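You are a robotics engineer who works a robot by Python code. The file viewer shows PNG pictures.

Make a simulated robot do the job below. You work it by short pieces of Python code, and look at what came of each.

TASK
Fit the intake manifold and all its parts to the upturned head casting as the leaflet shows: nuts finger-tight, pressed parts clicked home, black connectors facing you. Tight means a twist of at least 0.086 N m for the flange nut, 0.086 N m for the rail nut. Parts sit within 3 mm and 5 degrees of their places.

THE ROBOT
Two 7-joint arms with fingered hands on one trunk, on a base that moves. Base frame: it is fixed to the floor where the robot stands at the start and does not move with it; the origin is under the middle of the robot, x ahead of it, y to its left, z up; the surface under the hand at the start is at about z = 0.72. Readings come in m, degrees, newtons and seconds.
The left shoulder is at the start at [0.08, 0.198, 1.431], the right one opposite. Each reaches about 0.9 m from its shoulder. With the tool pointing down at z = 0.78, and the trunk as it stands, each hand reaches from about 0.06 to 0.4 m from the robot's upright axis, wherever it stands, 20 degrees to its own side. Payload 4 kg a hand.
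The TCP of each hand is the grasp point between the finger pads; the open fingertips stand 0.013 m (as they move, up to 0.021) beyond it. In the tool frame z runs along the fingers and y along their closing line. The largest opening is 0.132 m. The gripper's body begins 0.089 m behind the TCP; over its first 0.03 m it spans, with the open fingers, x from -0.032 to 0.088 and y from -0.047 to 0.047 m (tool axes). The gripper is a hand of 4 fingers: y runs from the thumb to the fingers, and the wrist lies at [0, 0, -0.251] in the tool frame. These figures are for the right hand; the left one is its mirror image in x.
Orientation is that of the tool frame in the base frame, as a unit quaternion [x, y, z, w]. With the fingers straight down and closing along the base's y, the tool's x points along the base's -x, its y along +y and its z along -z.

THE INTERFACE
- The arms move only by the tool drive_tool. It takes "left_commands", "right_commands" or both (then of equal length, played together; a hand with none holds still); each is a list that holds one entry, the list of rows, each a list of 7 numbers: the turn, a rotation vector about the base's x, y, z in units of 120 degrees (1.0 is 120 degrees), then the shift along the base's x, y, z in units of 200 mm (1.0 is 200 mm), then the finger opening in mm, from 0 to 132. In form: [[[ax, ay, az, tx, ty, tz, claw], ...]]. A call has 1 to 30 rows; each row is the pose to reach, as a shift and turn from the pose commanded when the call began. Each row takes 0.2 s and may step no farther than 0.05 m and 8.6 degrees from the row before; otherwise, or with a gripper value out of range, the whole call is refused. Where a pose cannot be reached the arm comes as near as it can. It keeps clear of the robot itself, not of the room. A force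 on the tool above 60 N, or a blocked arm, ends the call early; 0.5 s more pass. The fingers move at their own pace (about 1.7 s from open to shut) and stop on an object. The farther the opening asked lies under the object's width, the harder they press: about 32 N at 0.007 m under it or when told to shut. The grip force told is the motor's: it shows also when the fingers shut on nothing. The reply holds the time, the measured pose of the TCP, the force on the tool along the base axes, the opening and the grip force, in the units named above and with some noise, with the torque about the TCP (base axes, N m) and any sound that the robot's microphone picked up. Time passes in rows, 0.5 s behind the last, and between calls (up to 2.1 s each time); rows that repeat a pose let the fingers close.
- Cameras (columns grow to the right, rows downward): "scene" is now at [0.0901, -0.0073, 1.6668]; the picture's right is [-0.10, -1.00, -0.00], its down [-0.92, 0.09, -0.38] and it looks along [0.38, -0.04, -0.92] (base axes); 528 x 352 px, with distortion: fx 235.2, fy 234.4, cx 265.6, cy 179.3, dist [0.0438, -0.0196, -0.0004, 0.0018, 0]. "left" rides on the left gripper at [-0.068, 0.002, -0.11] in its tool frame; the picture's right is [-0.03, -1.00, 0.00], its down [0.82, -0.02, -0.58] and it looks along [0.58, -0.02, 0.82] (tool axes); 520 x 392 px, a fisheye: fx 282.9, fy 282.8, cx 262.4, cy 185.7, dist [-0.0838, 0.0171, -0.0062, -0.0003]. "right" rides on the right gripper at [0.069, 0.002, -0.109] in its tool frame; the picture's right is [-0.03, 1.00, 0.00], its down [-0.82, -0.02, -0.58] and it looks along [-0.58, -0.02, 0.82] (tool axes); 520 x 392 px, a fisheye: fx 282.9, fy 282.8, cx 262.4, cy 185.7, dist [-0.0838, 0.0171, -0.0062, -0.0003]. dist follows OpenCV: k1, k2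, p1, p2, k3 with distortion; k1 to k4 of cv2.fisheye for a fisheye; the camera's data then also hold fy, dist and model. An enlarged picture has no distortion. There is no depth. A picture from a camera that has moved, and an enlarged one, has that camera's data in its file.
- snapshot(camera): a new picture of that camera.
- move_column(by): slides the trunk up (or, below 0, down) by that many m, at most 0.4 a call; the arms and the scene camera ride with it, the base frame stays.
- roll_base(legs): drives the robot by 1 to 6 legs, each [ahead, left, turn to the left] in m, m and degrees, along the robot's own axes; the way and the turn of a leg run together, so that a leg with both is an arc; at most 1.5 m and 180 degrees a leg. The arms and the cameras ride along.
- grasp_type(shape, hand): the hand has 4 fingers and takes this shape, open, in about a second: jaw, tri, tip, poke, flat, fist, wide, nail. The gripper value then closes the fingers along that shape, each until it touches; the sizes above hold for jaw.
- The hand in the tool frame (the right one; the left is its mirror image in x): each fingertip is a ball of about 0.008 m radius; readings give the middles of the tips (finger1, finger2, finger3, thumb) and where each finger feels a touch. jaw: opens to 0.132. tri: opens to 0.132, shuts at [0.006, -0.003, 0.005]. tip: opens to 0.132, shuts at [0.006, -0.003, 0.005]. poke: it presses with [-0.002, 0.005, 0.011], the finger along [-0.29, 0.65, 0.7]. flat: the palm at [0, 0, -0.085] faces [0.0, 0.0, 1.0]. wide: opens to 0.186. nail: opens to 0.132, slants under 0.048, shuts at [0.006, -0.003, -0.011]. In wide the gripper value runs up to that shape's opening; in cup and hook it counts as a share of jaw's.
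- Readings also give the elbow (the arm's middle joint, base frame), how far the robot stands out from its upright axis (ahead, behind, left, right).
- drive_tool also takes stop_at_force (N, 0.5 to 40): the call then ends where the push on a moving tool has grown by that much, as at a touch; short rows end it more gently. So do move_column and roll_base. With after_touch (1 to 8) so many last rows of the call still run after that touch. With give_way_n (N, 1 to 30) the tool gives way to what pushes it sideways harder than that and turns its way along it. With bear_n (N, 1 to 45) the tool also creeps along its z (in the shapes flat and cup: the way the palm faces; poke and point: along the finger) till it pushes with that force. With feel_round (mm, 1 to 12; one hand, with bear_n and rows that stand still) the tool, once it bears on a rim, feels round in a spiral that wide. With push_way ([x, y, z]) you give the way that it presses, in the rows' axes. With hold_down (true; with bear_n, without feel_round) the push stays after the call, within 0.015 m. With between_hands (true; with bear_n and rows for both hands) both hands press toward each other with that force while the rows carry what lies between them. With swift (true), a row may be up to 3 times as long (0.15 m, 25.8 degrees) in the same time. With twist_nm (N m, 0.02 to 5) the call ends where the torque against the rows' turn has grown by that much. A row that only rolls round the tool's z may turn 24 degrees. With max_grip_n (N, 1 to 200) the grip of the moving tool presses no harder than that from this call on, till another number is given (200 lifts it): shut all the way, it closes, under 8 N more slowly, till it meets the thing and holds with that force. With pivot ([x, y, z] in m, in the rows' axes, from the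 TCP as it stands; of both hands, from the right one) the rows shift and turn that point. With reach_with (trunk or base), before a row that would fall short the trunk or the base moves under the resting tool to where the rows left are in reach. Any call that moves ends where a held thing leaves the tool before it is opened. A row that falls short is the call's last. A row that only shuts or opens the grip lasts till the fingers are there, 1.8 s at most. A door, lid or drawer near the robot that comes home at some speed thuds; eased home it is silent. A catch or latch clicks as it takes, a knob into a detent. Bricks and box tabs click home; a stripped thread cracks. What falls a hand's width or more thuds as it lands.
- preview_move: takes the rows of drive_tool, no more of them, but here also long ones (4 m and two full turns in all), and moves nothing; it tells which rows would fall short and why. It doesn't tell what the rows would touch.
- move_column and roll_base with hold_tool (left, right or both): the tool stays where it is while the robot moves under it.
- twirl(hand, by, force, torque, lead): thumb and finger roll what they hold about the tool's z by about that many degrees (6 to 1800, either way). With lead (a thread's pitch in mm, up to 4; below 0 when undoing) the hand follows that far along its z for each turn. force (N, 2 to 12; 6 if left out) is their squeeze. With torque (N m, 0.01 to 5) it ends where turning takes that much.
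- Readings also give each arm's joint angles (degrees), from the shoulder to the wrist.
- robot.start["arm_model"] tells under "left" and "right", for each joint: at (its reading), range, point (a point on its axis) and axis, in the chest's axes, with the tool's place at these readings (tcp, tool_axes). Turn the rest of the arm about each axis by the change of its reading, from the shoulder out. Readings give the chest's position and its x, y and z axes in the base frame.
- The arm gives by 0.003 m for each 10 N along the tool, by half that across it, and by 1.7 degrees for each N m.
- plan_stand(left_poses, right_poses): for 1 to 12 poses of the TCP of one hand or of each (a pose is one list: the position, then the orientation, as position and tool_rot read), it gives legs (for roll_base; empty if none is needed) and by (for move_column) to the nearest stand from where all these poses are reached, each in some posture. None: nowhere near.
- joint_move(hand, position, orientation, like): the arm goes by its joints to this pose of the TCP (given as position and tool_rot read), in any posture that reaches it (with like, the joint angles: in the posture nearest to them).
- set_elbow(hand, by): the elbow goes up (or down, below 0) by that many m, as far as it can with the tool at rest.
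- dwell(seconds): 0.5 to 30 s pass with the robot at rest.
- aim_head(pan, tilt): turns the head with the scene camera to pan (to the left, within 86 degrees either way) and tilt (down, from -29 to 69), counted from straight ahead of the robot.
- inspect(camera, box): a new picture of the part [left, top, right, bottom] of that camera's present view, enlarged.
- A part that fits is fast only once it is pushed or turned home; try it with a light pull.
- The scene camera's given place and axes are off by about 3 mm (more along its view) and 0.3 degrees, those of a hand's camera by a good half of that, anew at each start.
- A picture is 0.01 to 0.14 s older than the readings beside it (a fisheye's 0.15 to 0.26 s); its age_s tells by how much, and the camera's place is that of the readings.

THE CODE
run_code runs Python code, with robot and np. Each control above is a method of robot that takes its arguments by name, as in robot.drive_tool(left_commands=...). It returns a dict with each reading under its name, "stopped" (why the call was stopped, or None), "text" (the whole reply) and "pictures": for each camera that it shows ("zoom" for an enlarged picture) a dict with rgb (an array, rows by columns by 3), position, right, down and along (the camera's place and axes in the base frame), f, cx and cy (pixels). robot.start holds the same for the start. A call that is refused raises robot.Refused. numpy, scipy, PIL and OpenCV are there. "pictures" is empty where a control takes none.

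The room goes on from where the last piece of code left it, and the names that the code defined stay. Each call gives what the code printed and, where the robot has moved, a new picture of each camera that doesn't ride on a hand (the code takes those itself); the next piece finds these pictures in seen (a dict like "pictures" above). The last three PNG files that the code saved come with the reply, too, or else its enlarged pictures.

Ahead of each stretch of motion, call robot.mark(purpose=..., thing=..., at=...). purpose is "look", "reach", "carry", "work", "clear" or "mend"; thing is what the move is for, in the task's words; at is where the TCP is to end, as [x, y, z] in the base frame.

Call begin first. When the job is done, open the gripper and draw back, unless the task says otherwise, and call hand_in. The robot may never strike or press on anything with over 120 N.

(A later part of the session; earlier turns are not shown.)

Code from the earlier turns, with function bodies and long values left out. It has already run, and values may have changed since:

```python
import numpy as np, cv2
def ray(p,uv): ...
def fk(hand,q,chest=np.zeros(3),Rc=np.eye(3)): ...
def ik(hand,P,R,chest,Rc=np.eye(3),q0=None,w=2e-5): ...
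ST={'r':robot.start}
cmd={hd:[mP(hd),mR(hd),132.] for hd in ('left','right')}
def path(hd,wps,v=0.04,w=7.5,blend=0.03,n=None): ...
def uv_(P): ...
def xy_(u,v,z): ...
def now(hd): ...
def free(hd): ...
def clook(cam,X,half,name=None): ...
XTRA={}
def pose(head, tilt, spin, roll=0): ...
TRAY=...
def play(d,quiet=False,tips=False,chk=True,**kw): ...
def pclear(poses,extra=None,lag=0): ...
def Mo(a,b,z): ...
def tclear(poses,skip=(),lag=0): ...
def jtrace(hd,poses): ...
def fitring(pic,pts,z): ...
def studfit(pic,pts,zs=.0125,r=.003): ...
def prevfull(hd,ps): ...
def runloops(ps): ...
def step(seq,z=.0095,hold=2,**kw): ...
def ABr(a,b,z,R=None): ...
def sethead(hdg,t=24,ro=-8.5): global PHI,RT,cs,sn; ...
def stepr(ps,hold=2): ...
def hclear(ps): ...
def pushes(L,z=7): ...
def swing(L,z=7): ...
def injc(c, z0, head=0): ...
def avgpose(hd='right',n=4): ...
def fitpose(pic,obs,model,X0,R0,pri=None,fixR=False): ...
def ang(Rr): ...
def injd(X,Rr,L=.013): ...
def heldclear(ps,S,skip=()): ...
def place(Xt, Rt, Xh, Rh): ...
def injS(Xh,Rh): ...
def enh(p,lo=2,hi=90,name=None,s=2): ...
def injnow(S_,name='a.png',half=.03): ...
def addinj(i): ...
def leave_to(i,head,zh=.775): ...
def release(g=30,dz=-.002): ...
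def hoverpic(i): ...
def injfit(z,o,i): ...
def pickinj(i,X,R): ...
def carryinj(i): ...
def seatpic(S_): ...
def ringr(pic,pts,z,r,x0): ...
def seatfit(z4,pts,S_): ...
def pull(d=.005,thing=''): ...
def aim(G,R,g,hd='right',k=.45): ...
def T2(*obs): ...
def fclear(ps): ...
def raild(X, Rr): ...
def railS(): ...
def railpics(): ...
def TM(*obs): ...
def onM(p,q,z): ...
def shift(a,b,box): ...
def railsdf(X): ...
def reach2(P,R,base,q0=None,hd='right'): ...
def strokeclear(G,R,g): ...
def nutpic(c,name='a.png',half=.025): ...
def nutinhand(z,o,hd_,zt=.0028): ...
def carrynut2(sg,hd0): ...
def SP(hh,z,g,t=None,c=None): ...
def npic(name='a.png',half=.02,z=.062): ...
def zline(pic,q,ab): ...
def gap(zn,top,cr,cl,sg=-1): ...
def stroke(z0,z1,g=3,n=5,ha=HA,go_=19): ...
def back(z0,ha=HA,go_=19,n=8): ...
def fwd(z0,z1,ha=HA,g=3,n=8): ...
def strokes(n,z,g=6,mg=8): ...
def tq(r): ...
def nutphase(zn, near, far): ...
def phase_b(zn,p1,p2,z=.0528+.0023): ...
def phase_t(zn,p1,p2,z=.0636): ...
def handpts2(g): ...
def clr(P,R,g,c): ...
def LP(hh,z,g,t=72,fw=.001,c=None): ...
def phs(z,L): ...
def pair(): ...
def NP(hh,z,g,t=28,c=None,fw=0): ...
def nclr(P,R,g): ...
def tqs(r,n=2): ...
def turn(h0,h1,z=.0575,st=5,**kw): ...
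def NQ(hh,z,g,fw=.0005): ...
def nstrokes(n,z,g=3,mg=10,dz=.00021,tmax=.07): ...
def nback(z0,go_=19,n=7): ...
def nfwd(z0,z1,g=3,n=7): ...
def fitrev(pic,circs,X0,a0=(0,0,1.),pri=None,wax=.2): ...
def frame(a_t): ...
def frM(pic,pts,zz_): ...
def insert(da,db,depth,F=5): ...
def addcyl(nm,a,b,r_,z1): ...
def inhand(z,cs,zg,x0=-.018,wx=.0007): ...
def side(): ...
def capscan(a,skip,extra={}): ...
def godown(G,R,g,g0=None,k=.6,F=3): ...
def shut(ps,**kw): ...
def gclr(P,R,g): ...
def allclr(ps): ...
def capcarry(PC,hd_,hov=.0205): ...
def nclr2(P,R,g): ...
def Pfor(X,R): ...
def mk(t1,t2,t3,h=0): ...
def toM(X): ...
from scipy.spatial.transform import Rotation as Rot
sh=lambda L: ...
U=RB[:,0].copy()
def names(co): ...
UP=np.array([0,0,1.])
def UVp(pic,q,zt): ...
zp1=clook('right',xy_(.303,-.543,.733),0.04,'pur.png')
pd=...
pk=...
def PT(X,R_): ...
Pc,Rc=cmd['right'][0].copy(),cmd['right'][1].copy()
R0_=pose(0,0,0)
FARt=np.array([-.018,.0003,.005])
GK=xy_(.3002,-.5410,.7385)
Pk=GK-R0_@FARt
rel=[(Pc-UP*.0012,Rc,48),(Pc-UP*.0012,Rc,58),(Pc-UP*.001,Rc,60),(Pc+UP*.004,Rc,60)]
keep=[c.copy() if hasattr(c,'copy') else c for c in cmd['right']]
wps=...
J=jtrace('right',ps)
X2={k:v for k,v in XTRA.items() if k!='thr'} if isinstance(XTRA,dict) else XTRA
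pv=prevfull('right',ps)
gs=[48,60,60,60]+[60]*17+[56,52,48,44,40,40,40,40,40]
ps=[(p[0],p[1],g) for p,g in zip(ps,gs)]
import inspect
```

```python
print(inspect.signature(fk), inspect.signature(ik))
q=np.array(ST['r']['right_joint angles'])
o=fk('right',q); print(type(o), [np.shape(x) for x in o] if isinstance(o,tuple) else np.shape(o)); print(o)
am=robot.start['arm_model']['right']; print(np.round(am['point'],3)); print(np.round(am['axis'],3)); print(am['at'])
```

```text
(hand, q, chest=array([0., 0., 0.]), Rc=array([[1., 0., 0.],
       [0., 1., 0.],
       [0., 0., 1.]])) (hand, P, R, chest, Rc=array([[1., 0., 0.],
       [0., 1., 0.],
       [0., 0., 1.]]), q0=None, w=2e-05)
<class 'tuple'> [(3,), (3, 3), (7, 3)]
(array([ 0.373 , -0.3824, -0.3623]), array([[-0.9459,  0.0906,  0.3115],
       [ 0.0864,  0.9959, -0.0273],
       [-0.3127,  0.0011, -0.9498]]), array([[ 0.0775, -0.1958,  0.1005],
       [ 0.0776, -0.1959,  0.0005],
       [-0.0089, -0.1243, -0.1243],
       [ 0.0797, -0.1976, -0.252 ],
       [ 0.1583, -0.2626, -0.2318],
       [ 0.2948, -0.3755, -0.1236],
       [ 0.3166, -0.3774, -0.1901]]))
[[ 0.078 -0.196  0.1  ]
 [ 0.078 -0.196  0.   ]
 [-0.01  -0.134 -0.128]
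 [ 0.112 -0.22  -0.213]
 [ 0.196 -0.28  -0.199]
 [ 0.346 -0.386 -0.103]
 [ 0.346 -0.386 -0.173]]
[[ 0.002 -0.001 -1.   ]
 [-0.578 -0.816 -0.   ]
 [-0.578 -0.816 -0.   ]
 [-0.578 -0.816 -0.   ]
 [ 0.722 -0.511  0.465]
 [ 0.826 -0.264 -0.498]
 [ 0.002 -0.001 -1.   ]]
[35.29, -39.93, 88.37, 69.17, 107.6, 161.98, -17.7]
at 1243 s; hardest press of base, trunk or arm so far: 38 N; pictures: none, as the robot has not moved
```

```python
from scipy.optimize import least_squares
chest=np.array(ST['r']['chest position']); 
def ikfix(P,R,j2,q0):
    def f(x):
        q=np.r_[x[0],j2,x[1:]]
        p,r,pts=fk('right',q,chest)
        return np.r_[(p-P),Rot.from_matrix(r@R.T).as_rotvec()*0.3]
    s=least_squares(f,np.r_[q0[0],q0[2:]],xtol=1e-12)
    q=np.r_[s.x[0],j2,s.x[1:]]
    pts=fk('right',q,chest)[2]
    return q,np.linalg.norm(s.fun),pts
Pc,Rc=cmd['right'][0].copy(),cmd['right'][1].copy()
for nm,(P_,R_) in {'now':(Pc,Rc),'above':(Pk+UP*.11+U*.01,pose(0,4,0)),'hover':(Pk+UP*.026,R0_),'pick':(Pk,R0_)}.items():
    q0=q.copy()
    for j2 in (-41,-35,-30,-25,-20,-15,-10,-5,0):
        q0,e,pts=ikfix(P_,R_,j2,q0)
        print(nm,np.round(q0),round(e,4),'j3 y',round(pts[2][1]-chest[1],3),'elbow',np.round(pts[3],3))
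```

```text
now [ 40. -41.  71.  91. 140. 135.   9.] 0.0 j3 y -0.126 elbow [ 0.067 -0.292  1.095]
now [ 40. -35.  63.  97. 136. 141.   6.] 0.0 j3 y -0.134 elbow [ 0.073 -0.297  1.079]
now [ 40. -30.  55. 102. 132. 147.   2.] 0.0 j3 y -0.142 elbow [ 0.078 -0.301  1.067]
now [ 40. -25.  48. 107. 127. 153.  -2.] 0.0 j3 y -0.151 elbow [ 0.084 -0.306  1.056]
now [ 40. -20.  40. 112. 121. 159.  -8.] 0.0 j3 y -0.159 elbow [ 0.089 -0.31   1.046]
now [ 40. -15.  32. 117. 114. 167. -15.] 0.0 j3 y -0.168 elbow [ 0.094 -0.314  1.037]
now [ 40. -10.  24. 122. 102. 180. -27.] 0.0024 j3 y -0.177 elbow [ 0.097 -0.317  1.029]
now [ 40.  -5.  14. 128. 102. 180. -27.] 0.0079 j3 y -0.187 elbow [ 0.098 -0.318  1.021]
now [ 40.   0.   3. 134. 102. 180. -27.] 0.0116 j3 y -0.196 elbow [ 0.098 -0.318  1.015]
above [ 60. -41.  74.  64. 144. 117.  -3.] 0.0 j3 y -0.101 elbow [ 0.068 -0.299  1.101]
above [ 60. -35.  63.  74. 141. 123.  -7.] 0.0 j3 y -0.113 elbow [ 0.069 -0.3    1.079]
above [ 60. -30.  53.  81. 138. 128. -10.] 0.0 j3 y -0.123 elbow [ 0.07  -0.301  1.063]
above [ 60. -25.  44.  88. 135. 132. -12.] 0.0 j3 y -0.135 elbow [ 0.071 -0.303  1.049]
above [ 60. -20.  35.  95. 132. 136. -15.] 0.0 j3 y -0.146 elbow [ 0.072 -0.305  1.037]
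above [ 60. -15.  25. 101. 130. 140. -17.] 0.0 j3 y -0.158 elbow [ 0.073 -0.307  1.028]
above [ 60. -10.  16. 107. 127. 143. -19.] 0.0 j3 y -0.171 elbow [ 0.074 -0.309  1.02 ]
above [ 60.  -5.   6. 112. 126. 145. -21.] 0.0 j3 y -0.183 elbow [ 0.075 -0.31   1.014]
above [ 60.   0.  -3. 117. 125. 146. -22.] 0.0 j3 y -0.196 elbow [ 0.076 -0.311  1.011]
hover [ 59. -41.  90.  24. 154.  88.  11.] 0.0 j3 y -0.102 elbow [ 0.083 -0.323  1.14 ]
hover [ 59. -35.  67.  51. 149. 101.   5.] 0.0 j3 y -0.113 elbow [ 0.075 -0.309  1.089]
hover [ 59. -30.  55.  63. 146. 107.   2.] 0.0 j3 y -0.124 elbow [ 0.073 -0.305  1.066]
hover [ 59. -25.  44.  72. 144. 111.   0.] 0.0 j3 y -0.135 elbow [ 0.072 -0.304  1.049]
hover [ 59. -20.  34.  80. 142. 115.  -2.] 0.0 j3 y -0.147 elbow [ 0.071 -0.303  1.036]
hover [ 59. -15.  23.  87. 140. 118.  -3.] 0.0 j3 y -0.159 elbow [ 0.071 -0.302  1.025]
hover [ 59. -10.  13.  94. 139. 120.  -5.] 0.0 j3 y -0.171 elbow [ 0.071 -0.302  1.018]
hover [ 59.  -5.   3. 100. 138. 122.  -5.] 0.0 j3 y -0.184 elbow [ 0.071 -0.302  1.012]
hover [ 59.   0.  -7. 105. 138. 122.  -6.] 0.0 j3 y -0.196 elbow [ 0.071 -0.303  1.01 ]
pick [ 59. -41.  91.  19. 157.  80.  14.] 0.0088 j3 y -0.102 elbow [ 0.084 -0.324  1.141]
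pick [ 59. -35.  73.  38. 153.  91.   9.] 0.0 j3 y -0.113 elbow [ 0.081 -0.319  1.101]
pick [ 59. -30.  58.  54. 150.  99.   6.] 0.0 j3 y -0.124 elbow [ 0.076 -0.311  1.072]
pick [ 59. -25.  46.  65. 147. 104.   4.] 0.0 j3 y -0.135 elbow [ 0.074 -0.307  1.052]
pick [ 59. -20.  35.  74. 146. 108.   2.] 0.0 j3 y -0.147 elbow [ 0.072 -0.305  1.037]
pick [ 59. -15.  24.  82. 144. 111.   1.] 0.0 j3 y -0.159 elbow [ 0.072 -0.304  1.026]
pick [ 59. -10.  14.  89. 143. 113.  -1.] 0.0 j3 y -0.171 elbow [ 0.071 -0.303  1.018]
pick [ 59.  -5.   4.  95. 142. 114.  -1.] 0.0 j3 y -0.184 elbow [ 0.071 -0.303  1.013]
pick [ 59.   0.  -6. 100. 142. 115.  -2.] 0.0 j3 y -0.196 elbow [ 0.071 -0.303  1.01 ]
at 1243 s; hardest press of base, trunk or arm so far: 38 N; pictures: none, as the robot has not moved
```

```python
robot.mark(purpose='mend',thing='right arm off the trunk',at=[float(v) for v in Pc])
r=robot.set_elbow(hand='right',by=-0.045); ST['r']=r
print(r['text'])
free('right'); print(cmd['right'])
wps=[(Pk+UP*.11+U*.01,pose(0,4,0),40),(Pk+UP*.026,R0_,40)]
ps=path('right',wps,v=0.03,w=5,blend=0.04)
J=jtrace('right',ps)
for j in J: print(np.round(j).astype(int), round(fk('right',j[:7])[2][2][1],3))
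```

```text
clock: 1244.3
left_position: [0.4739, 0.3876, 0.966]
left_tool_rot: [0.998, -0.043, 0.045, 0.003]
left_force: [-0.4, -0.1, 0.3]
left_moment: [-0.03, 0.01, -0.01]
left_opening: 0.131
left_gripper_force: 0.0
left_shape: wide
left_fingertips: [[-0.0186, 0.0731, 0.0046], [0.0173, 0.0746, 0.0056], [0.0176, -0.0733, 0.0053], [-0.0188, -0.0732, 0.0046]]
left_joint angles: [36.4, 7.6, 52.6, 53.2, 129.1, 140.8, -4.4]
left_elbow: [0.2151, 0.2144, 1.1298]
right_position: [0.358, -0.4766, 0.9833]
right_tool_rot: [0.046, 0.987, -0.007, 0.156]
right_force: [0.5, -0.6, 0.8]
right_moment: [0.0, -0.02, 0.01]
right_opening: 0.0516
right_gripper_force: 0.1
right_shape: tip
right_fingertips: [[0.0173, 0.0342, 0.0059], [-0.018, 0.0336, 0.0048], [-0.0189, -0.0344, 0.0049], [0.0179, -0.0337, 0.005]]
right_joint angles: [39.6, -42.1, 71.9, 91.5, 140.5, 134.5, 9.9]
right_elbow: [0.0646, -0.2945, 1.093]
the right upper arm leant on something, up to 14 N
trunk travel left (down, up): [-0.758, 0.082]
robot x, y, heading: [-0.0184, -0.0914, 0.0]
stands out: [0.525, 0.275, 0.565, 0.452]
chest position: [-0.0158, -0.0921, 1.3481]
chest axes: [[1.0, -0.0019, -0.0016], [0.0019, 1.0, -0.0005], [0.0016, 0.0005, 1.0]]
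head pan, tilt: [-5.4, 67.5]
hardest press of base, trunk or arm so far: 38 N
stops so far: 2
[array([ 0.358 , -0.4776,  0.985 ]), array([[-0.947 ,  0.0945,  0.3069],
       [ 0.0898,  0.9955, -0.0293],
       [-0.3083, -0.0002, -0.9513]]), 40]
[ 41 -42  71  90 141 134   8   0] -0.122
[ 45 -42  70  88 141 133   5   0] -0.118
[ 48 -41  69  86 141 131   3   0] -0.114
[ 51 -41  68  83 141 129   0   0] -0.111
[ 54 -40  67  80 141 127  -2   0] -0.109
[ 57 -38  66  76 141 125  -4   0] -0.109
[ 58 -37  64  73 142 122  -4   0] -0.111
[ 59 -35  61  70 143 118  -3   0] -0.114
[ 59 -32  58  68 144 113  -1   0] -0.119
[ 59 -30  55  66 145 109   1   0] -0.124
[ 59 -29  54  64 146 108   2   0] -0.126
at 1244 s; hardest press of base, trunk or arm so far: 38 N; pictures: scene
```

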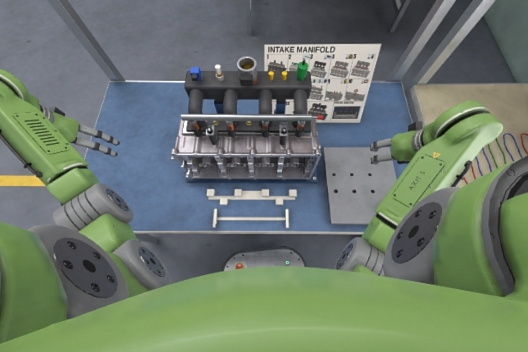

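```python
q=np.array(ST['r']['right_joint angles'])
Pa=Pk+UP*.06
qa,e,_=ikfix(Pa,R0_,-8,np.array([59,-8,10,98,135,128,-10.]))
print(np.round(qa,1),e)
jp=[]
for s in np.linspace(0,1,11):
    qq=q+(qa-q)*s; p_,r_,pts=fk('right',qq,chest); jp.append((p_,r_,50))
    print(round(s,1),np.round(uv_(p_),3),round(pts[2][1]-chest[1],3),np.round(pts[3],3))
print(pclear(jp,XTRA),tclear(jp[-4:]))
print(Rot.from_matrix(R0_).as_quat())
```

```text
[ 59.   -8.   10.2 101.7 132.3 131.  -11.2] 1.7761021451905008e-06
0.0 [ 0.401 -0.438  0.986] -0.124 [ 0.064 -0.289  1.096]
0.1 [ 0.392 -0.452  0.963] -0.126 [ 0.065 -0.29   1.084]
0.2 [ 0.382 -0.465  0.941] -0.129 [ 0.066 -0.291  1.073]
0.3 [ 0.372 -0.477  0.92 ] -0.133 [ 0.067 -0.293  1.063]
0.4 [ 0.361 -0.488  0.9  ] -0.137 [ 0.068 -0.294  1.054]
0.5 [ 0.349 -0.499  0.881] -0.142 [ 0.069 -0.296  1.045]
0.6 [ 0.337 -0.509  0.864] -0.148 [ 0.07  -0.297  1.037]
0.7 [ 0.324 -0.519  0.847] -0.154 [ 0.07  -0.299  1.031]
0.8 [ 0.311 -0.527  0.831] -0.161 [ 0.071 -0.301  1.025]
0.9 [ 0.297 -0.535  0.817] -0.168 [ 0.072 -0.303  1.02 ]
1.0 [ 0.282 -0.541  0.804] -0.176 [ 0.072 -0.304  1.016]
(144.9, (0, 'rail', 6)) (49.8, 3, 'knob')
[0.048  0.9988 0.     0.    ]
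at 1244 s; hardest press of base, trunk or arm so far: 38 N; pictures: none, as the robot has not moved
```

```python
robot.mark(purpose='mend',thing='purple cover (arm off the trunk on the way)',at=[float(v) for v in Pa])
try:
    r=robot.joint_move(hand='right',position=[float(v) for v in Pa],orientation=[float(v) for v in Rot.from_matrix(R0_).as_quat()],like=[float(v) for v in qa])
    ST['r']=r; print(r['text'])
except robot.Refused as e: print('refused',e)
```

```text
clock: 1247.1
left_position: [0.474, 0.3866, 0.966]
left_tool_rot: [0.998, -0.043, 0.045, 0.003]
left_force: [0.4, -0.2, -0.4]
left_moment: [0.0, -0.02, -0.01]
left_opening: 0.131
left_gripper_force: 0.0
left_shape: wide
left_fingertips: [[-0.0186, 0.0731, 0.0046], [0.0173, 0.0746, 0.0056], [0.0176, -0.0733, 0.0053], [-0.0188, -0.0732, 0.0046]]
left_joint angles: [36.4, 7.6, 52.6, 53.2, 129.1, 140.8, -4.4]
left_elbow: [0.2151, 0.2144, 1.1298]
right_position: [0.229, -0.5654, 0.8042]
right_tool_rot: [0.048, 0.999, 0.0, 0.0]
right_force: [-0.6, 0.1, 0.2]
right_moment: [0.01, 0.01, 0.01]
right_opening: 0.0516
right_gripper_force: 0.0
right_shape: tip
right_fingertips: [[0.0173, 0.0342, 0.0059], [-0.018, 0.0336, 0.0048], [-0.0189, -0.0344, 0.0049], [0.0179, -0.0337, 0.005]]
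right_joint angles: [58.9, -30.7, 53.9, 72.0, 140.8, 117.1, -2.9]
right_elbow: [0.0689, -0.3026, 1.0635]
the right upper arm leant on something, up to 27 N
trunk travel left (down, up): [-0.758, 0.082]
robot x, y, heading: [-0.0184, -0.0914, 0.0]
stands out: [0.525, 0.275, 0.565, 0.542]
chest position: [-0.0159, -0.0924, 1.3481]
chest axes: [[1.0, -0.0019, -0.0015], [0.0019, 1.0, -0.0003], [0.0015, 0.0003, 1.0]]
head pan, tilt: [-5.4, 67.5]
hardest press of base, trunk or arm so far: 38 N
stops so far: 2
at 1247 s; hardest press of base, trunk or arm so far: 38 N; pictures: scene
```

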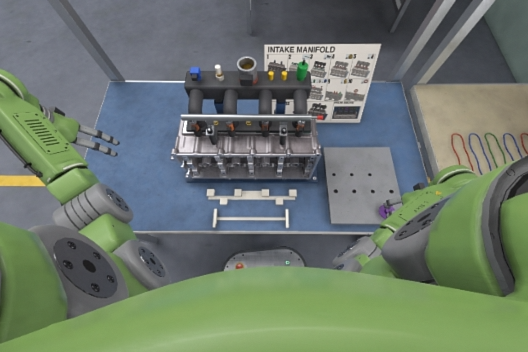

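```python
robot.mark(purpose='mend',thing='right arm off the trunk',at=[float(v) for v in Pa])
r=robot.set_elbow(hand='right',by=-0.04); ST['r']=r
print('\n'.join(l for l in r['text'].split('\n') if not l.startswith('left')))
```

```text
clock: 1248.1
right_position: [0.2289, -0.5654, 0.8043]
right_tool_rot: [0.048, 0.999, 0.0, 0.0]
right_force: [0.1, -0.3, 0.6]
right_moment: [0.01, -0.03, 0.0]
right_opening: 0.0516
right_gripper_force: 0.1
right_shape: tip
right_fingertips: [[0.0173, 0.0342, 0.0059], [-0.018, 0.0336, 0.0048], [-0.0189, -0.0344, 0.0049], [0.0179, -0.0337, 0.005]]
right_joint angles: [59.0, -30.7, 53.9, 72.0, 140.8, 117.1, -2.9]
right_elbow: [0.0689, -0.3026, 1.0635]
trunk travel left (down, up): [-0.758, 0.082]
robot x, y, heading: [-0.0184, -0.0914, 0.0]
stands out: [0.525, 0.275, 0.565, 0.542]
chest position: [-0.0159, -0.0924, 1.3481]
chest axes: [[1.0, -0.0019, -0.0015], [0.0019, 1.0, -0.0003], [0.0015, 0.0003, 1.0]]
head pan, tilt: [-5.4, 67.5]
hardest press of base, trunk or arm so far: 38 N
stops so far: 2
at 1248 s; hardest press of base, trunk or arm so far: 38 N; pictures: scene
```

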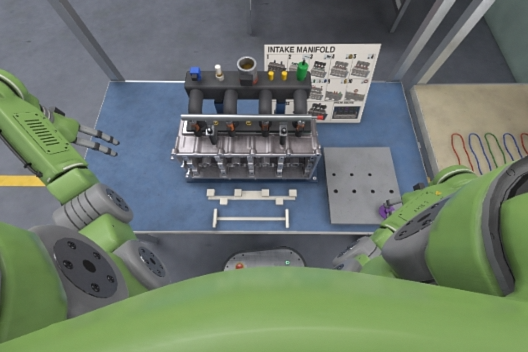

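```python
free('right'); print(cmd['right'])
zp=clook('right',GK,0.045,'pur.png')
zs=clook('scene',Mo(0,.10,.115),0.10,'thr_s.png')
ps=path('right',[(Pk+UP*.02,R0_,40),(Pk,R0_,36)],v=0.012)
J=jtrace('right',ps)
for j in J: print(np.round(j).astype(int), round(fk('right',j[:7])[2][2][1],3))
```

```text
[array([ 0.2286, -0.567 ,  0.8053]), array([[-0.9953,  0.0965,  0.0006],
       [ 0.0965,  0.9953,  0.0005],
       [-0.0005,  0.0005, -1.    ]]), 40]
[ 59 -29  53  71 141 116  -2   0] -0.125
[ 59 -29  52  70 143 113  -1   0] -0.127
[ 59 -28  51  68 144 111   1   0] -0.128
[ 59 -28  50  67 145 108   2   0] -0.129
[ 59 -27  49  65 147 106   3   0] -0.131
[ 59 -26  48  64 147 104   4   0] -0.132
[ 59 -26  48  63 148 103   4   0] -0.133
at 1248 s; hardest press of base, trunk or arm so far: 38 N; pictures: pur.png, thr_s.png
```

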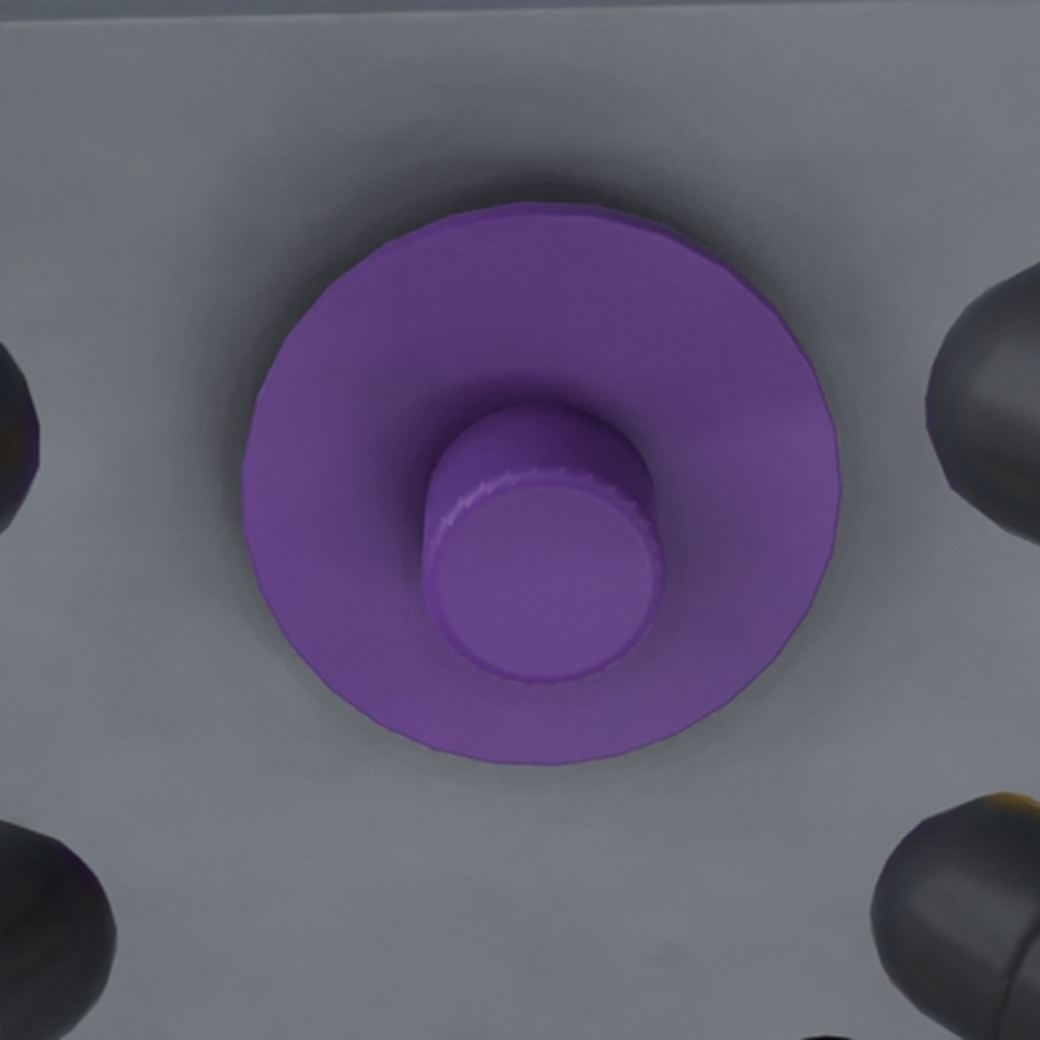

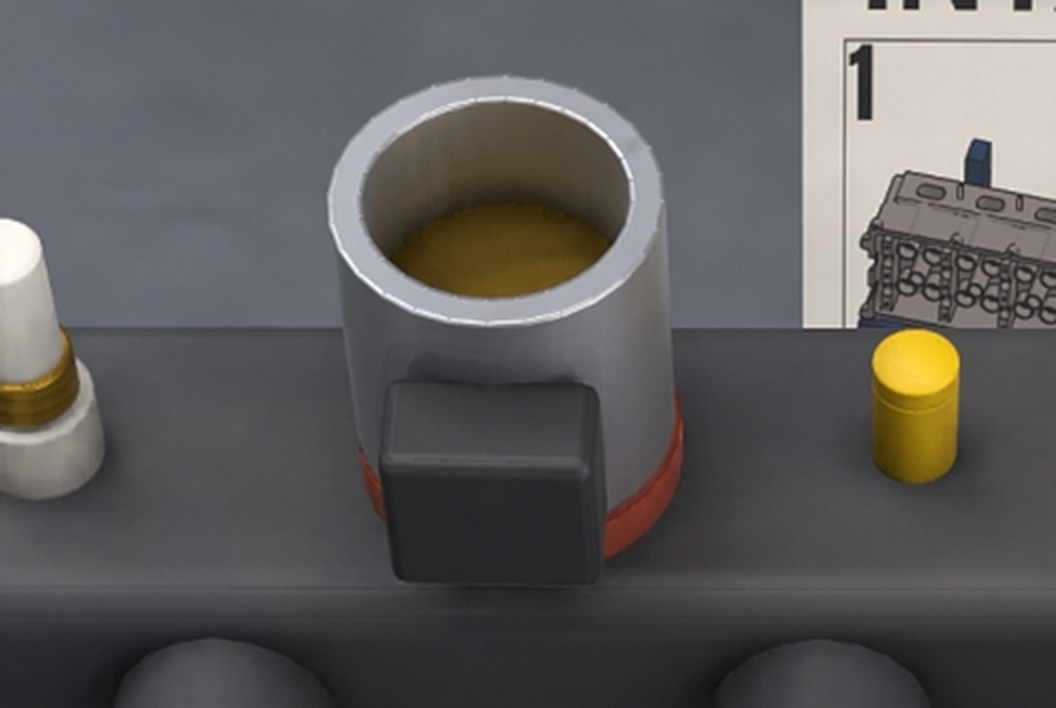

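```python
pd2=[(242,475),(257,402),(285,340),(330,288),(388,247),(452,222),(525,213),(597,217),(665,235),(725,270),(775,317),(812,370),(834,430),(841,490),(832,550),(808,610),(775,660),(728,702),(675,735),(618,757),(557,766),(496,763),(436,749),(380,723),(331,688),(291,644),(262,592),(245,535)]
pk2=[(422,565),(432,528),(462,496),(500,475),(545,467),(590,474),(628,497),(654,530),(665,570),(658,612),(632,650),(592,676),(545,685),(498,676),(458,650),(432,612)]
pkb2=[(428,480),(445,445),(475,420),(510,407),(540,404),(575,409),(610,427),(635,452),(652,485)]
for zt in (.728,.730,.732): print(zt,fitring(zp,pd2,zt),fitring(zp,pkb2,zt)[:2],'|',fitring(zp1,pd,zt)[:2])
for zt in (.743,.745,.747): print(zt,fitring(zp,pk2,zt)[:2],'|',fitring(zp1,pk,zt)[:2])
print(uv_(now('right')[0]),uv_(np.array(ST['r']['right_position'])))
```

```text
0.728 (array([ 0.3037, -0.5391,  0.728 ]), np.float64(0.029278557809682547), np.float64(6.683593401305386e-05)) (array([ 0.3042, -0.5395,  0.728 ]), np.float64(0.01160796619881049)) | (array([ 0.3001, -0.5419,  0.728 ]), np.float64(0.02895549254466197))
0.73 (array([ 0.3028, -0.5391,  0.73  ]), np.float64(0.028967034769645093), np.float64(6.617923772862626e-05)) (array([ 0.3032, -0.5395,  0.73  ]), np.float64(0.011485915032797315)) | (array([ 0.3002, -0.5403,  0.73  ]), np.float64(0.028641270250805574))
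0.732 (array([ 0.3018, -0.5391,  0.732 ]), np.float64(0.02865551284164424), np.float64(6.552097943010246e-05)) (array([ 0.3023, -0.5395,  0.732 ]), np.float64(0.011363622226239156)) | (array([ 0.3003, -0.5387,  0.732 ]), np.float64(0.028327045457062355))
0.743 (array([ 0.3035, -0.5391,  0.743 ]), np.float64(0.011171815055121256)) | (array([ 0.3002, -0.5414,  0.743 ]), np.float64(0.01108725403611259))
0.745 (array([ 0.3025, -0.5391,  0.745 ]), np.float64(0.011042275762315255)) | (array([ 0.3003, -0.5397,  0.745 ]), np.float64(0.010956296853968614))
0.747 (array([ 0.3015, -0.5392,  0.747 ]), np.float64(0.01091275062209017)) | (array([ 0.3004, -0.538 ,  0.747 ]), np.float64(0.010825338568329752))
[ 0.2819 -0.5425  0.8053] [ 0.282  -0.5409  0.8043]
at 1248 s; hardest press of base, trunk or arm so far: 38 N; pictures: none, as the robot has not moved
```

```python
GK=xy_(.3013,-.5385,.7405); Pk=GK-R0_@FARt
robot.mark(purpose='reach',thing='purple cover',at=[float(v) for v in Pk])
ps=path('right',[(Pk+UP*.012,R0_,36)],v=0.011)
ps=[(p[0],p[1],g) for p,g in zip(ps,[47,43,39,36,36,36,36,36,36])]
print(len(ps))
r=play({'right':ps},tips=True)
print(r['right_joint angles'])
zp=clook('right',GK,0.045,'pur.png')
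```

```text
6
R t1249.6 [ 0.2306 -0.5627  0.7558] uv [ 0.2835 -0.538 ] yaw -5.4 tilt [-0.  0.] F [-0.4, -0.5, -0.5] M [-0.02, -0.02, -0.04] op 0.0355 gf 0.1
   tips [[0.0177, 0.0265, 0.0055], [-0.0181, 0.0261, 0.0049], [-0.0179, -0.0254, 0.0052], [0.018, -0.0257, 0.0049]]
   | hardest press of base, trunk or arm so far: 38 N | stops so far: 2
[58.3, -26.6, 46.2, 68.8, 145.9, 107.2, 2.8]
at 1250 s; hardest press of base, trunk or arm so far: 38 N; pictures: scene, pur.png
```

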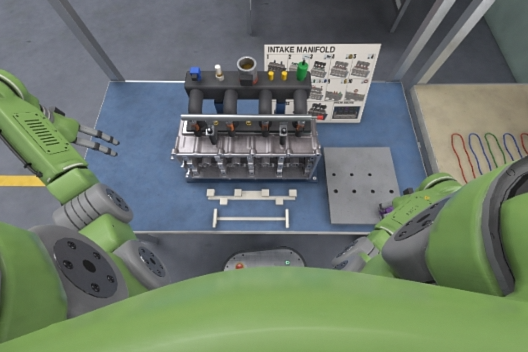

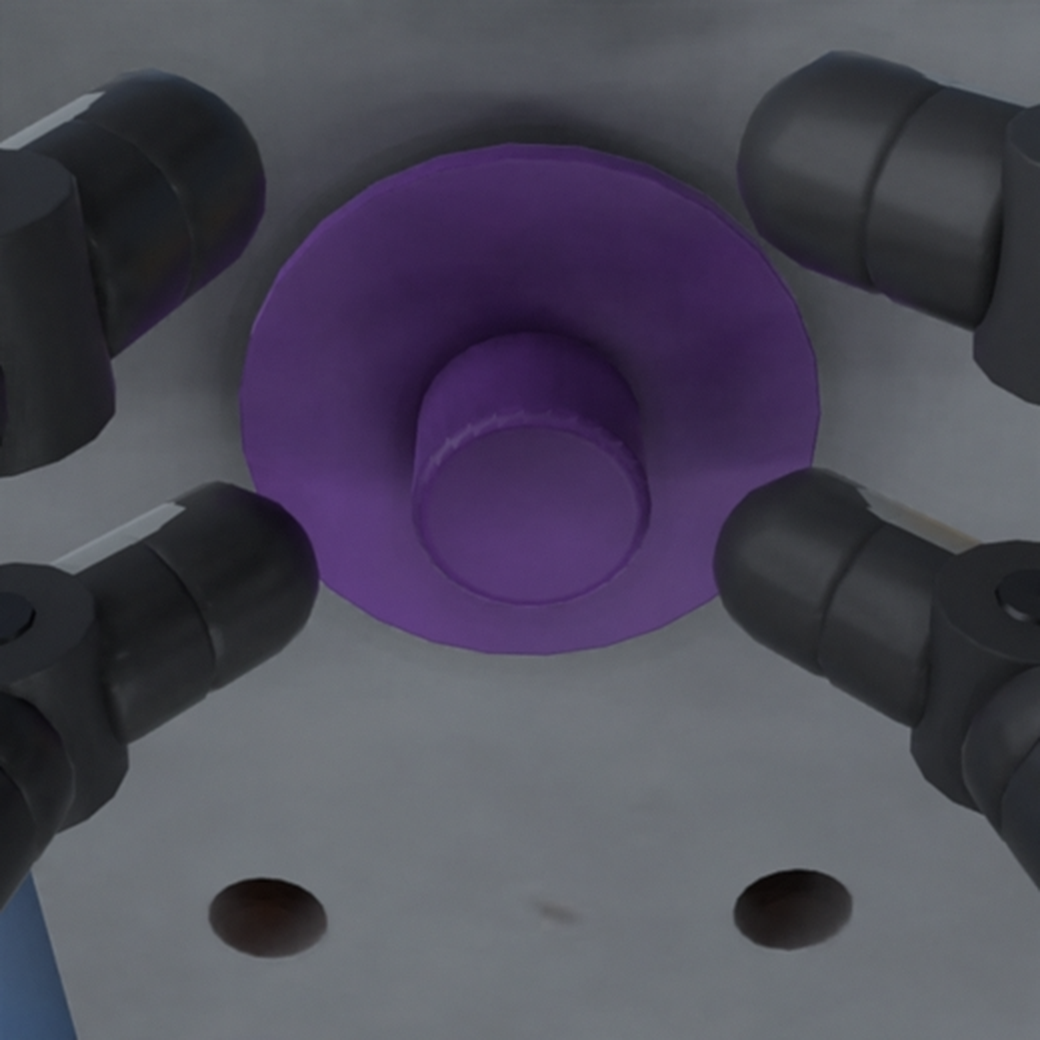

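```python
pd3=[(240,400),(251,333),(279,275),(322,225),(378,187),(442,164),(512,155),(580,158),(648,176),(708,207),(758,252),(795,305),(815,355),(821,410),(815,462),(720,596),(662,630),(604,648),(545,655),(485,652),(428,640),(372,616),(320,583),(255,490)]
pk3=[(412,500),(422,468),(450,437),(488,416),(530,409),(575,416),(612,437),(640,468),(651,505),(644,543),(618,577),(578,599),(532,606),(486,598),(446,575),(420,540)]
pkb3=[(420,402),(436,371),(465,348),(498,335),(528,332),(562,337),(596,352),(620,374),(637,402)]
P,R=now('right')
for zt in (.729,.7305,.732):
    c=fitring(zp,pd3,zt); print(zt,c,np.round(R.T@(xy_(*c[0])-P)*1000,1),fitring(zp,pkb3,zt)[:2])
for zt in (.744,.7455,.747):
    c=fitring(zp,pk3,zt); print(zt,c,np.round(R.T@(xy_(*c[0])-P)*1000,1))
print(P,cmd['right'][0])
for q_ in [(222,578),(810,563)]:
    d=ray(zp,np.array(q_)/2.); d=d[1] if isinstance(d,tuple) else d
    o=R.T@(np.array(zp['position'])-P); dd=R.T@d
    print(np.round((o+dd*(0.005-o[2])/dd[2])*1000,1))
```

```text
0.729 (array([ 0.3014, -0.5378,  0.729 ]), np.float64(0.02883595260100403), np.float64(0.0001194428326315531)) [-18.    0.2  26.8] (array([ 0.3017, -0.5381,  0.729 ]), np.float64(0.011275574497048434))
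0.7305 (array([ 0.3005, -0.5378,  0.7305]), np.float64(0.028521526818704467), np.float64(0.00011829348286513525)) [-17.1   0.2  25.3] (array([ 0.3007, -0.5381,  0.7305]), np.float64(0.011152979937839485))
0.732 (array([ 0.2996, -0.5378,  0.732 ]), np.float64(0.02820710113960403), np.float64(0.00011714553351588677)) [-16.2   0.2  23.8] (array([ 0.2998, -0.5381,  0.732 ]), np.float64(0.011030390402607275))
0.744 (array([ 0.301 , -0.5377,  0.744 ]), np.float64(0.010912820907558473), np.float64(5.865811699832645e-05)) [-17.5   0.3  11.8]
0.7455 (array([ 0.2999, -0.5377,  0.7455]), np.float64(0.010779419754744453), np.float64(5.8136528774383085e-05)) [-16.5   0.3  10.3]
0.747 (array([ 0.2989, -0.5377,  0.747 ]), np.float64(0.01064601744297298), np.float64(5.761486270042162e-05)) [-15.5   0.3   8.8]
[ 0.2306 -0.5627  0.7558] [ 0.2304 -0.5635  0.7575]
[-19.4 -27.5   5. ]
[-19.1  24.9   5. ]
at 1250 s; hardest press of base, trunk or arm so far: 38 N; pictures: none, as the robot has not moved
```

```python
Pc=cmd['right'][0].copy()
Pn=Pc+R0_@np.array([.0009,.0009,.011])
ps=[(Pc+(Pn-Pc)*s,R0_,g) for s,g in ((.35,32),(.7,32),(1,32))]
r=play({'right':ps},stop_at_force=3)
print(r['stopped'])
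if not r['stopped']:
    r=shut([(Pn,R0_,26),(Pn,R0_,0),(Pn,R0_,0)],max_grip_n=10)
    print(ST['r']['right_opening'],ST['r']['right_gripper_force'],ST['r']['right_fingertips'],ST['r'].get('right_touch'))
zp=clook('right',GK,0.045,'pur.png')
```

```text
R t1250.7 [ 0.2295 -0.5625  0.7455] uv [ 0.2823 -0.5379] yaw -5.5 tilt [ 0.  -0.1] F [-0.3, -0.3, 1.2] M [-0.02, -0.04, -0.01] op 0.0312 gf 0.0
   | right_touch: [-, [-0.0183, 0.0233, 0.0135], [-0.0174, -0.0236, 0.0137], -] | hardest press of base, trunk or arm so far: 38 N | stops so far: 2
None
R t1256.7 [ 0.2289 -0.561   0.744 ] uv [ 0.2816 -0.5364] yaw -5.5 tilt [0.  0.1] F [-0.3, -0.7, -0.8] M [-0.01, 0.03, 0.0] op 0.0063 gf 10.4
   tips [[0.0172, 0.005, 0.0052], [-0.0181, 0.0174, 0.0039], [-0.0178, -0.0162, 0.0041], [0.0179, -0.0057, 0.0038]]
   | right_mean force: [-0.03, 0.09, 0.48] | right_touch: [-, [-0.018, 0.0121, 0.005], [-0.0181, -0.0098, 0.0041], -] | hardest press of base, trunk or arm so far: 38 N | stops so far: 2
0.0063 10.4 [[0.0172, 0.005, 0.0052], [-0.0181, 0.0174, 0.0039], [-0.0178, -0.0162, 0.0041], [0.0179, -0.0057, 0.0038]] [None, [-0.018, 0.0121, 0.005], [-0.0181, -0.0098, 0.0041], None]
at 1257 s; hardest press of base, trunk or arm so far: 38 N; pictures: scene, pur.png
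```

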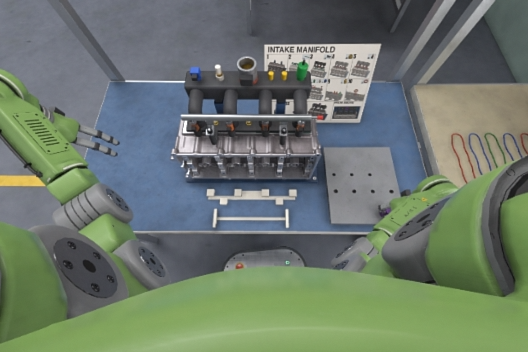

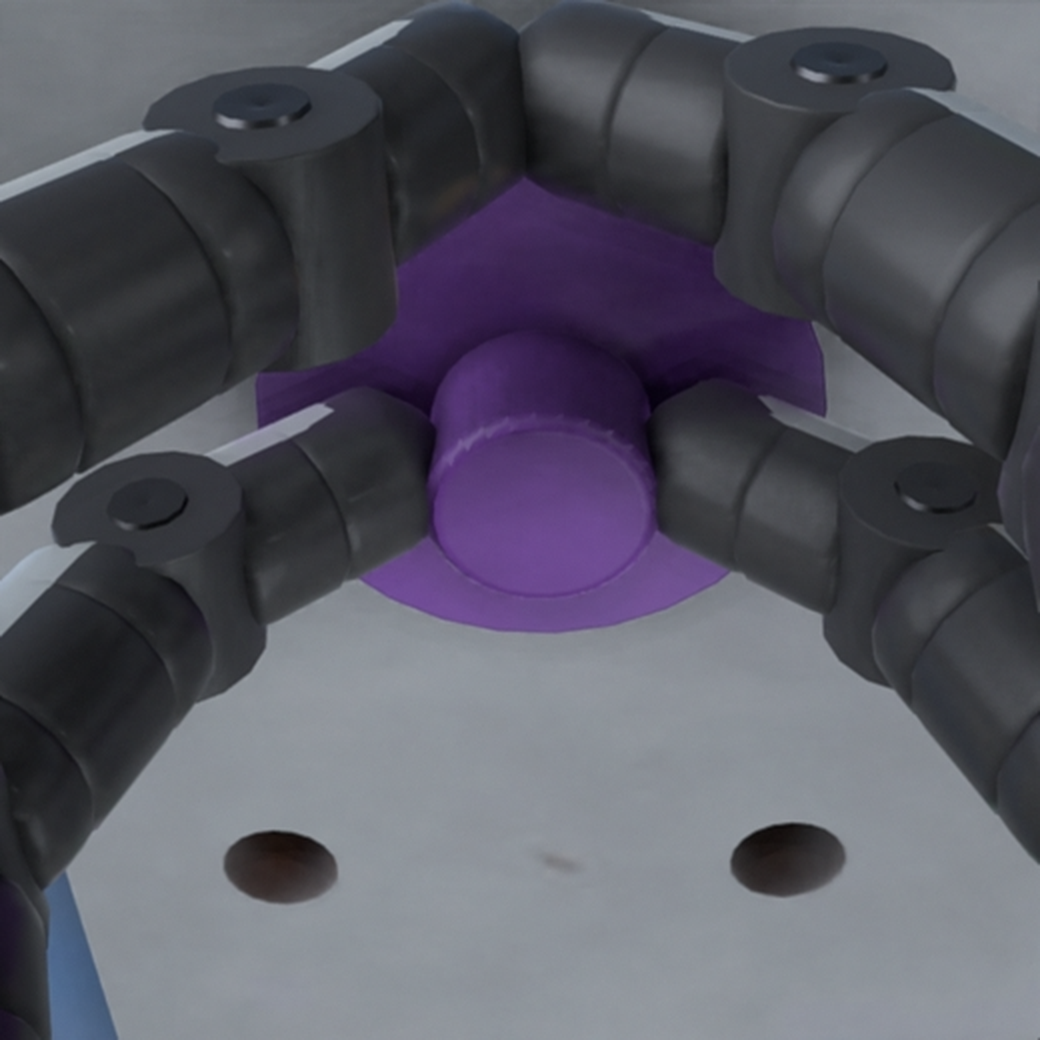

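```python
P,R=now('right'); print(P,cmd['right'][0])
pd4=[(257,380),(260,415),(360,575),(420,607),(480,625),(545,632),(610,625),(670,603),(728,572),(826,410),(822,355),(812,325)]
pk4=[(430,497),(440,466),(465,437),(500,418),(540,412),(580,418),(616,438),(644,468),(656,502),(648,538),(622,570),(585,591),(542,598),(498,591),(460,569),(437,535)]
pkb4=[(432,402),(447,371),(475,348),(508,335),(538,331),(572,337),(604,352),(630,376),(647,404)]
fc=fitrev(zp,[(.0286,.0105,pd4),(.0109,.0245,pk4),(.0111,.0105,pkb4)],xy_(.301,-.538,.72),wax=1.0); print(fc, R.T@(fc[0]-P), R.T@fc[1])
XhC=R.T@(fc[0]-P)
Pc=cmd['right'][0].copy()
PhC=Mo(.0002,.105,.1366+.009)-R0_@XhC
wps=[(Pc+UP*.025,R0_,0),
     (xy_(.42,-.535,.80),pose(0,2,0),0),
     (xy_(.53,-.47,.93),pose(0,13,0),0),
     (xy_(.575,-.34,1.10),pose(0,22,0),0),
     (xy_(.60,-.22,1.155),pose(0,18,0),0),
     (xy_(.62,-.10,1.145),pose(0,7,0),0),
     (PhC+UP*.012,R0_,0),(PhC,R0_,0)]
ps=[(Pc+UP*.005,R0_,0)]+path('right',wps,v=0.028,w=5,blend=0.03)
J=jtrace('right',ps)
for j,p in list(zip(J,ps))[::2]: print(np.round(j).astype(int), round(fk('right',j[:7])[2][2][1],3), np.round(uv_(p[0]),3))
SC=np.array([[XhC[0]+0.029*np.cos(t),0.029*np.sin(t),.018,.001] for t in np.linspace(0,2*np.pi,16,endpoint=False)]+[[XhC[0]+0.022*np.cos(t),0.022*np.sin(t),.025,.001] for t in np.linspace(0,2*np.pi,16,endpoint=False)])
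print(heldclear(ps[:-3],SC,skip=('spigot',)), heldclear(ps,SC,skip=('spigot',)), pclear([(p[0],p[1],18) for p in ps],XTRA))
pv=prevfull('right',ps); print(pv)
```

```text
[ 0.2289 -0.561   0.744 ] [ 0.2295 -0.5625  0.7465]
(array([ 0.2491, -0.5635,  0.7196]), array([ 0.0063, -0.006 ,  1.    ]), 0.232) [-0.0203 -0.0006  0.0244] [-0.007  -0.0042 -1.    ]
[ 58 -26  45  68 146 106   3   0] -0.134 [ 0.282 -0.538  0.752]
[ 56 -25  47  69 144 111   3   0] -0.138 [ 0.302 -0.537  0.774]
[ 50 -19  47  65 144 113   9   0] -0.155 [ 0.353 -0.536  0.786]
[ 45 -11  46  59 144 113  14   0] -0.173 [ 0.406 -0.534  0.799]
[ 41  -9  47  61 144 116  16   0] -0.179 [ 0.445 -0.52   0.83 ]
[ 37  -8  48  64 143 121  18   0] -0.182 [ 0.479 -0.5    0.869]
[ 33  -6  50  66 142 125  20   0] -0.187 [ 0.512 -0.481  0.908]
[ 30  -5  51  69 139 130  21   0] -0.189 [ 0.535 -0.455  0.949]
[ 25  -6  56  72 135 136  21   0] -0.189 [ 0.546 -0.423  0.992]
[ 21  -6  62  72 130 142  22   0] -0.19 [ 0.558 -0.39   1.035]
[ 16  -5  67  71 125 147  22   0] -0.192 [ 0.569 -0.357  1.077]
[ 10  -3  72  67 119 152  23   0] -0.195 [ 0.58  -0.317  1.11 ]
[  4   2  75  58 112 156  25   0] -0.196 [ 0.59  -0.268  1.133]
[ -3   9  76  50 108 159  27   0] -0.195 [ 0.6   -0.218  1.151]
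[ -9  19  72  39 105 162  30   0] -0.188 [ 0.609 -0.164  1.15 ]
[-14  31  61  33 104 162  35   0] -0.176 [ 0.618 -0.111  1.145]
[-18  45  45  30 107 161  41   0] -0.161 [ 0.623 -0.059  1.131]
[-19  49  37  31 111 158  46   0] -0.155 [ 0.624 -0.04   1.114]
(35.9, 31, 'thr') (10.0, 34, 'thr') (23.0, (34, 'thr', 0))
every row is in reach
right fingertips at the last pose, as now bent (base frame): [[0.6, -0.092, 1.108], [0.637, -0.084, 1.108], [0.634, -0.116, 1.109], [0.599, -0.103, 1.109]]
at 1261 s; hardest press of base, trunk or arm so far: 38 N; pictures: scene
```

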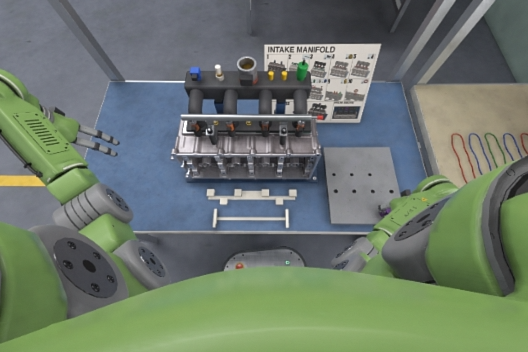

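```python
robot.mark(purpose='carry',thing='purple cover',at=[float(v) for v in PhC-UP*.016])
r=play({'right':ps},tips=True)
print(r['right_joint angles'])
TRAY.clear()
P,R=now('right'); print(toM(P)*1000,toM(cmd['right'][0])*1000)
zp=clook('right',P+R@np.array([-0.008,0,0.015]),0.055,'pur.png')
zs=clook('scene',Mo(0,.10,.135),0.095,'thr_s.png')
```

```text
R t1270.1 [ 0.6183 -0.0981  1.1123] uv [ 0.6249 -0.0384] yaw -5.5 tilt [0.2 0. ] F [-1.2, -0.3, -0.2] M [0.0, 0.0, 0.02] op 0.0063 gf 10.2
   tips [[0.0172, 0.005, 0.0052], [-0.0181, 0.0174, 0.0039], [-0.0178, -0.015, 0.0037], [0.0179, -0.0057, 0.0038]]
   | right_touch: [-, [-0.0181, 0.0102, 0.0042], [-0.0183, -0.0106, 0.0045], -] | hardest press of base, trunk or arm so far: 38 N | stops so far: 2
[-19.2, 48.4, 37.4, 31.2, 110.5, 158.8, 45.2]
[ -2.6508  85.7412 167.9022] [ -0.3859  84.6541 170.0228]
at 1272 s; hardest press of base, trunk or arm so far: 38 N; pictures: scene, pur.png, thr_s.png
```

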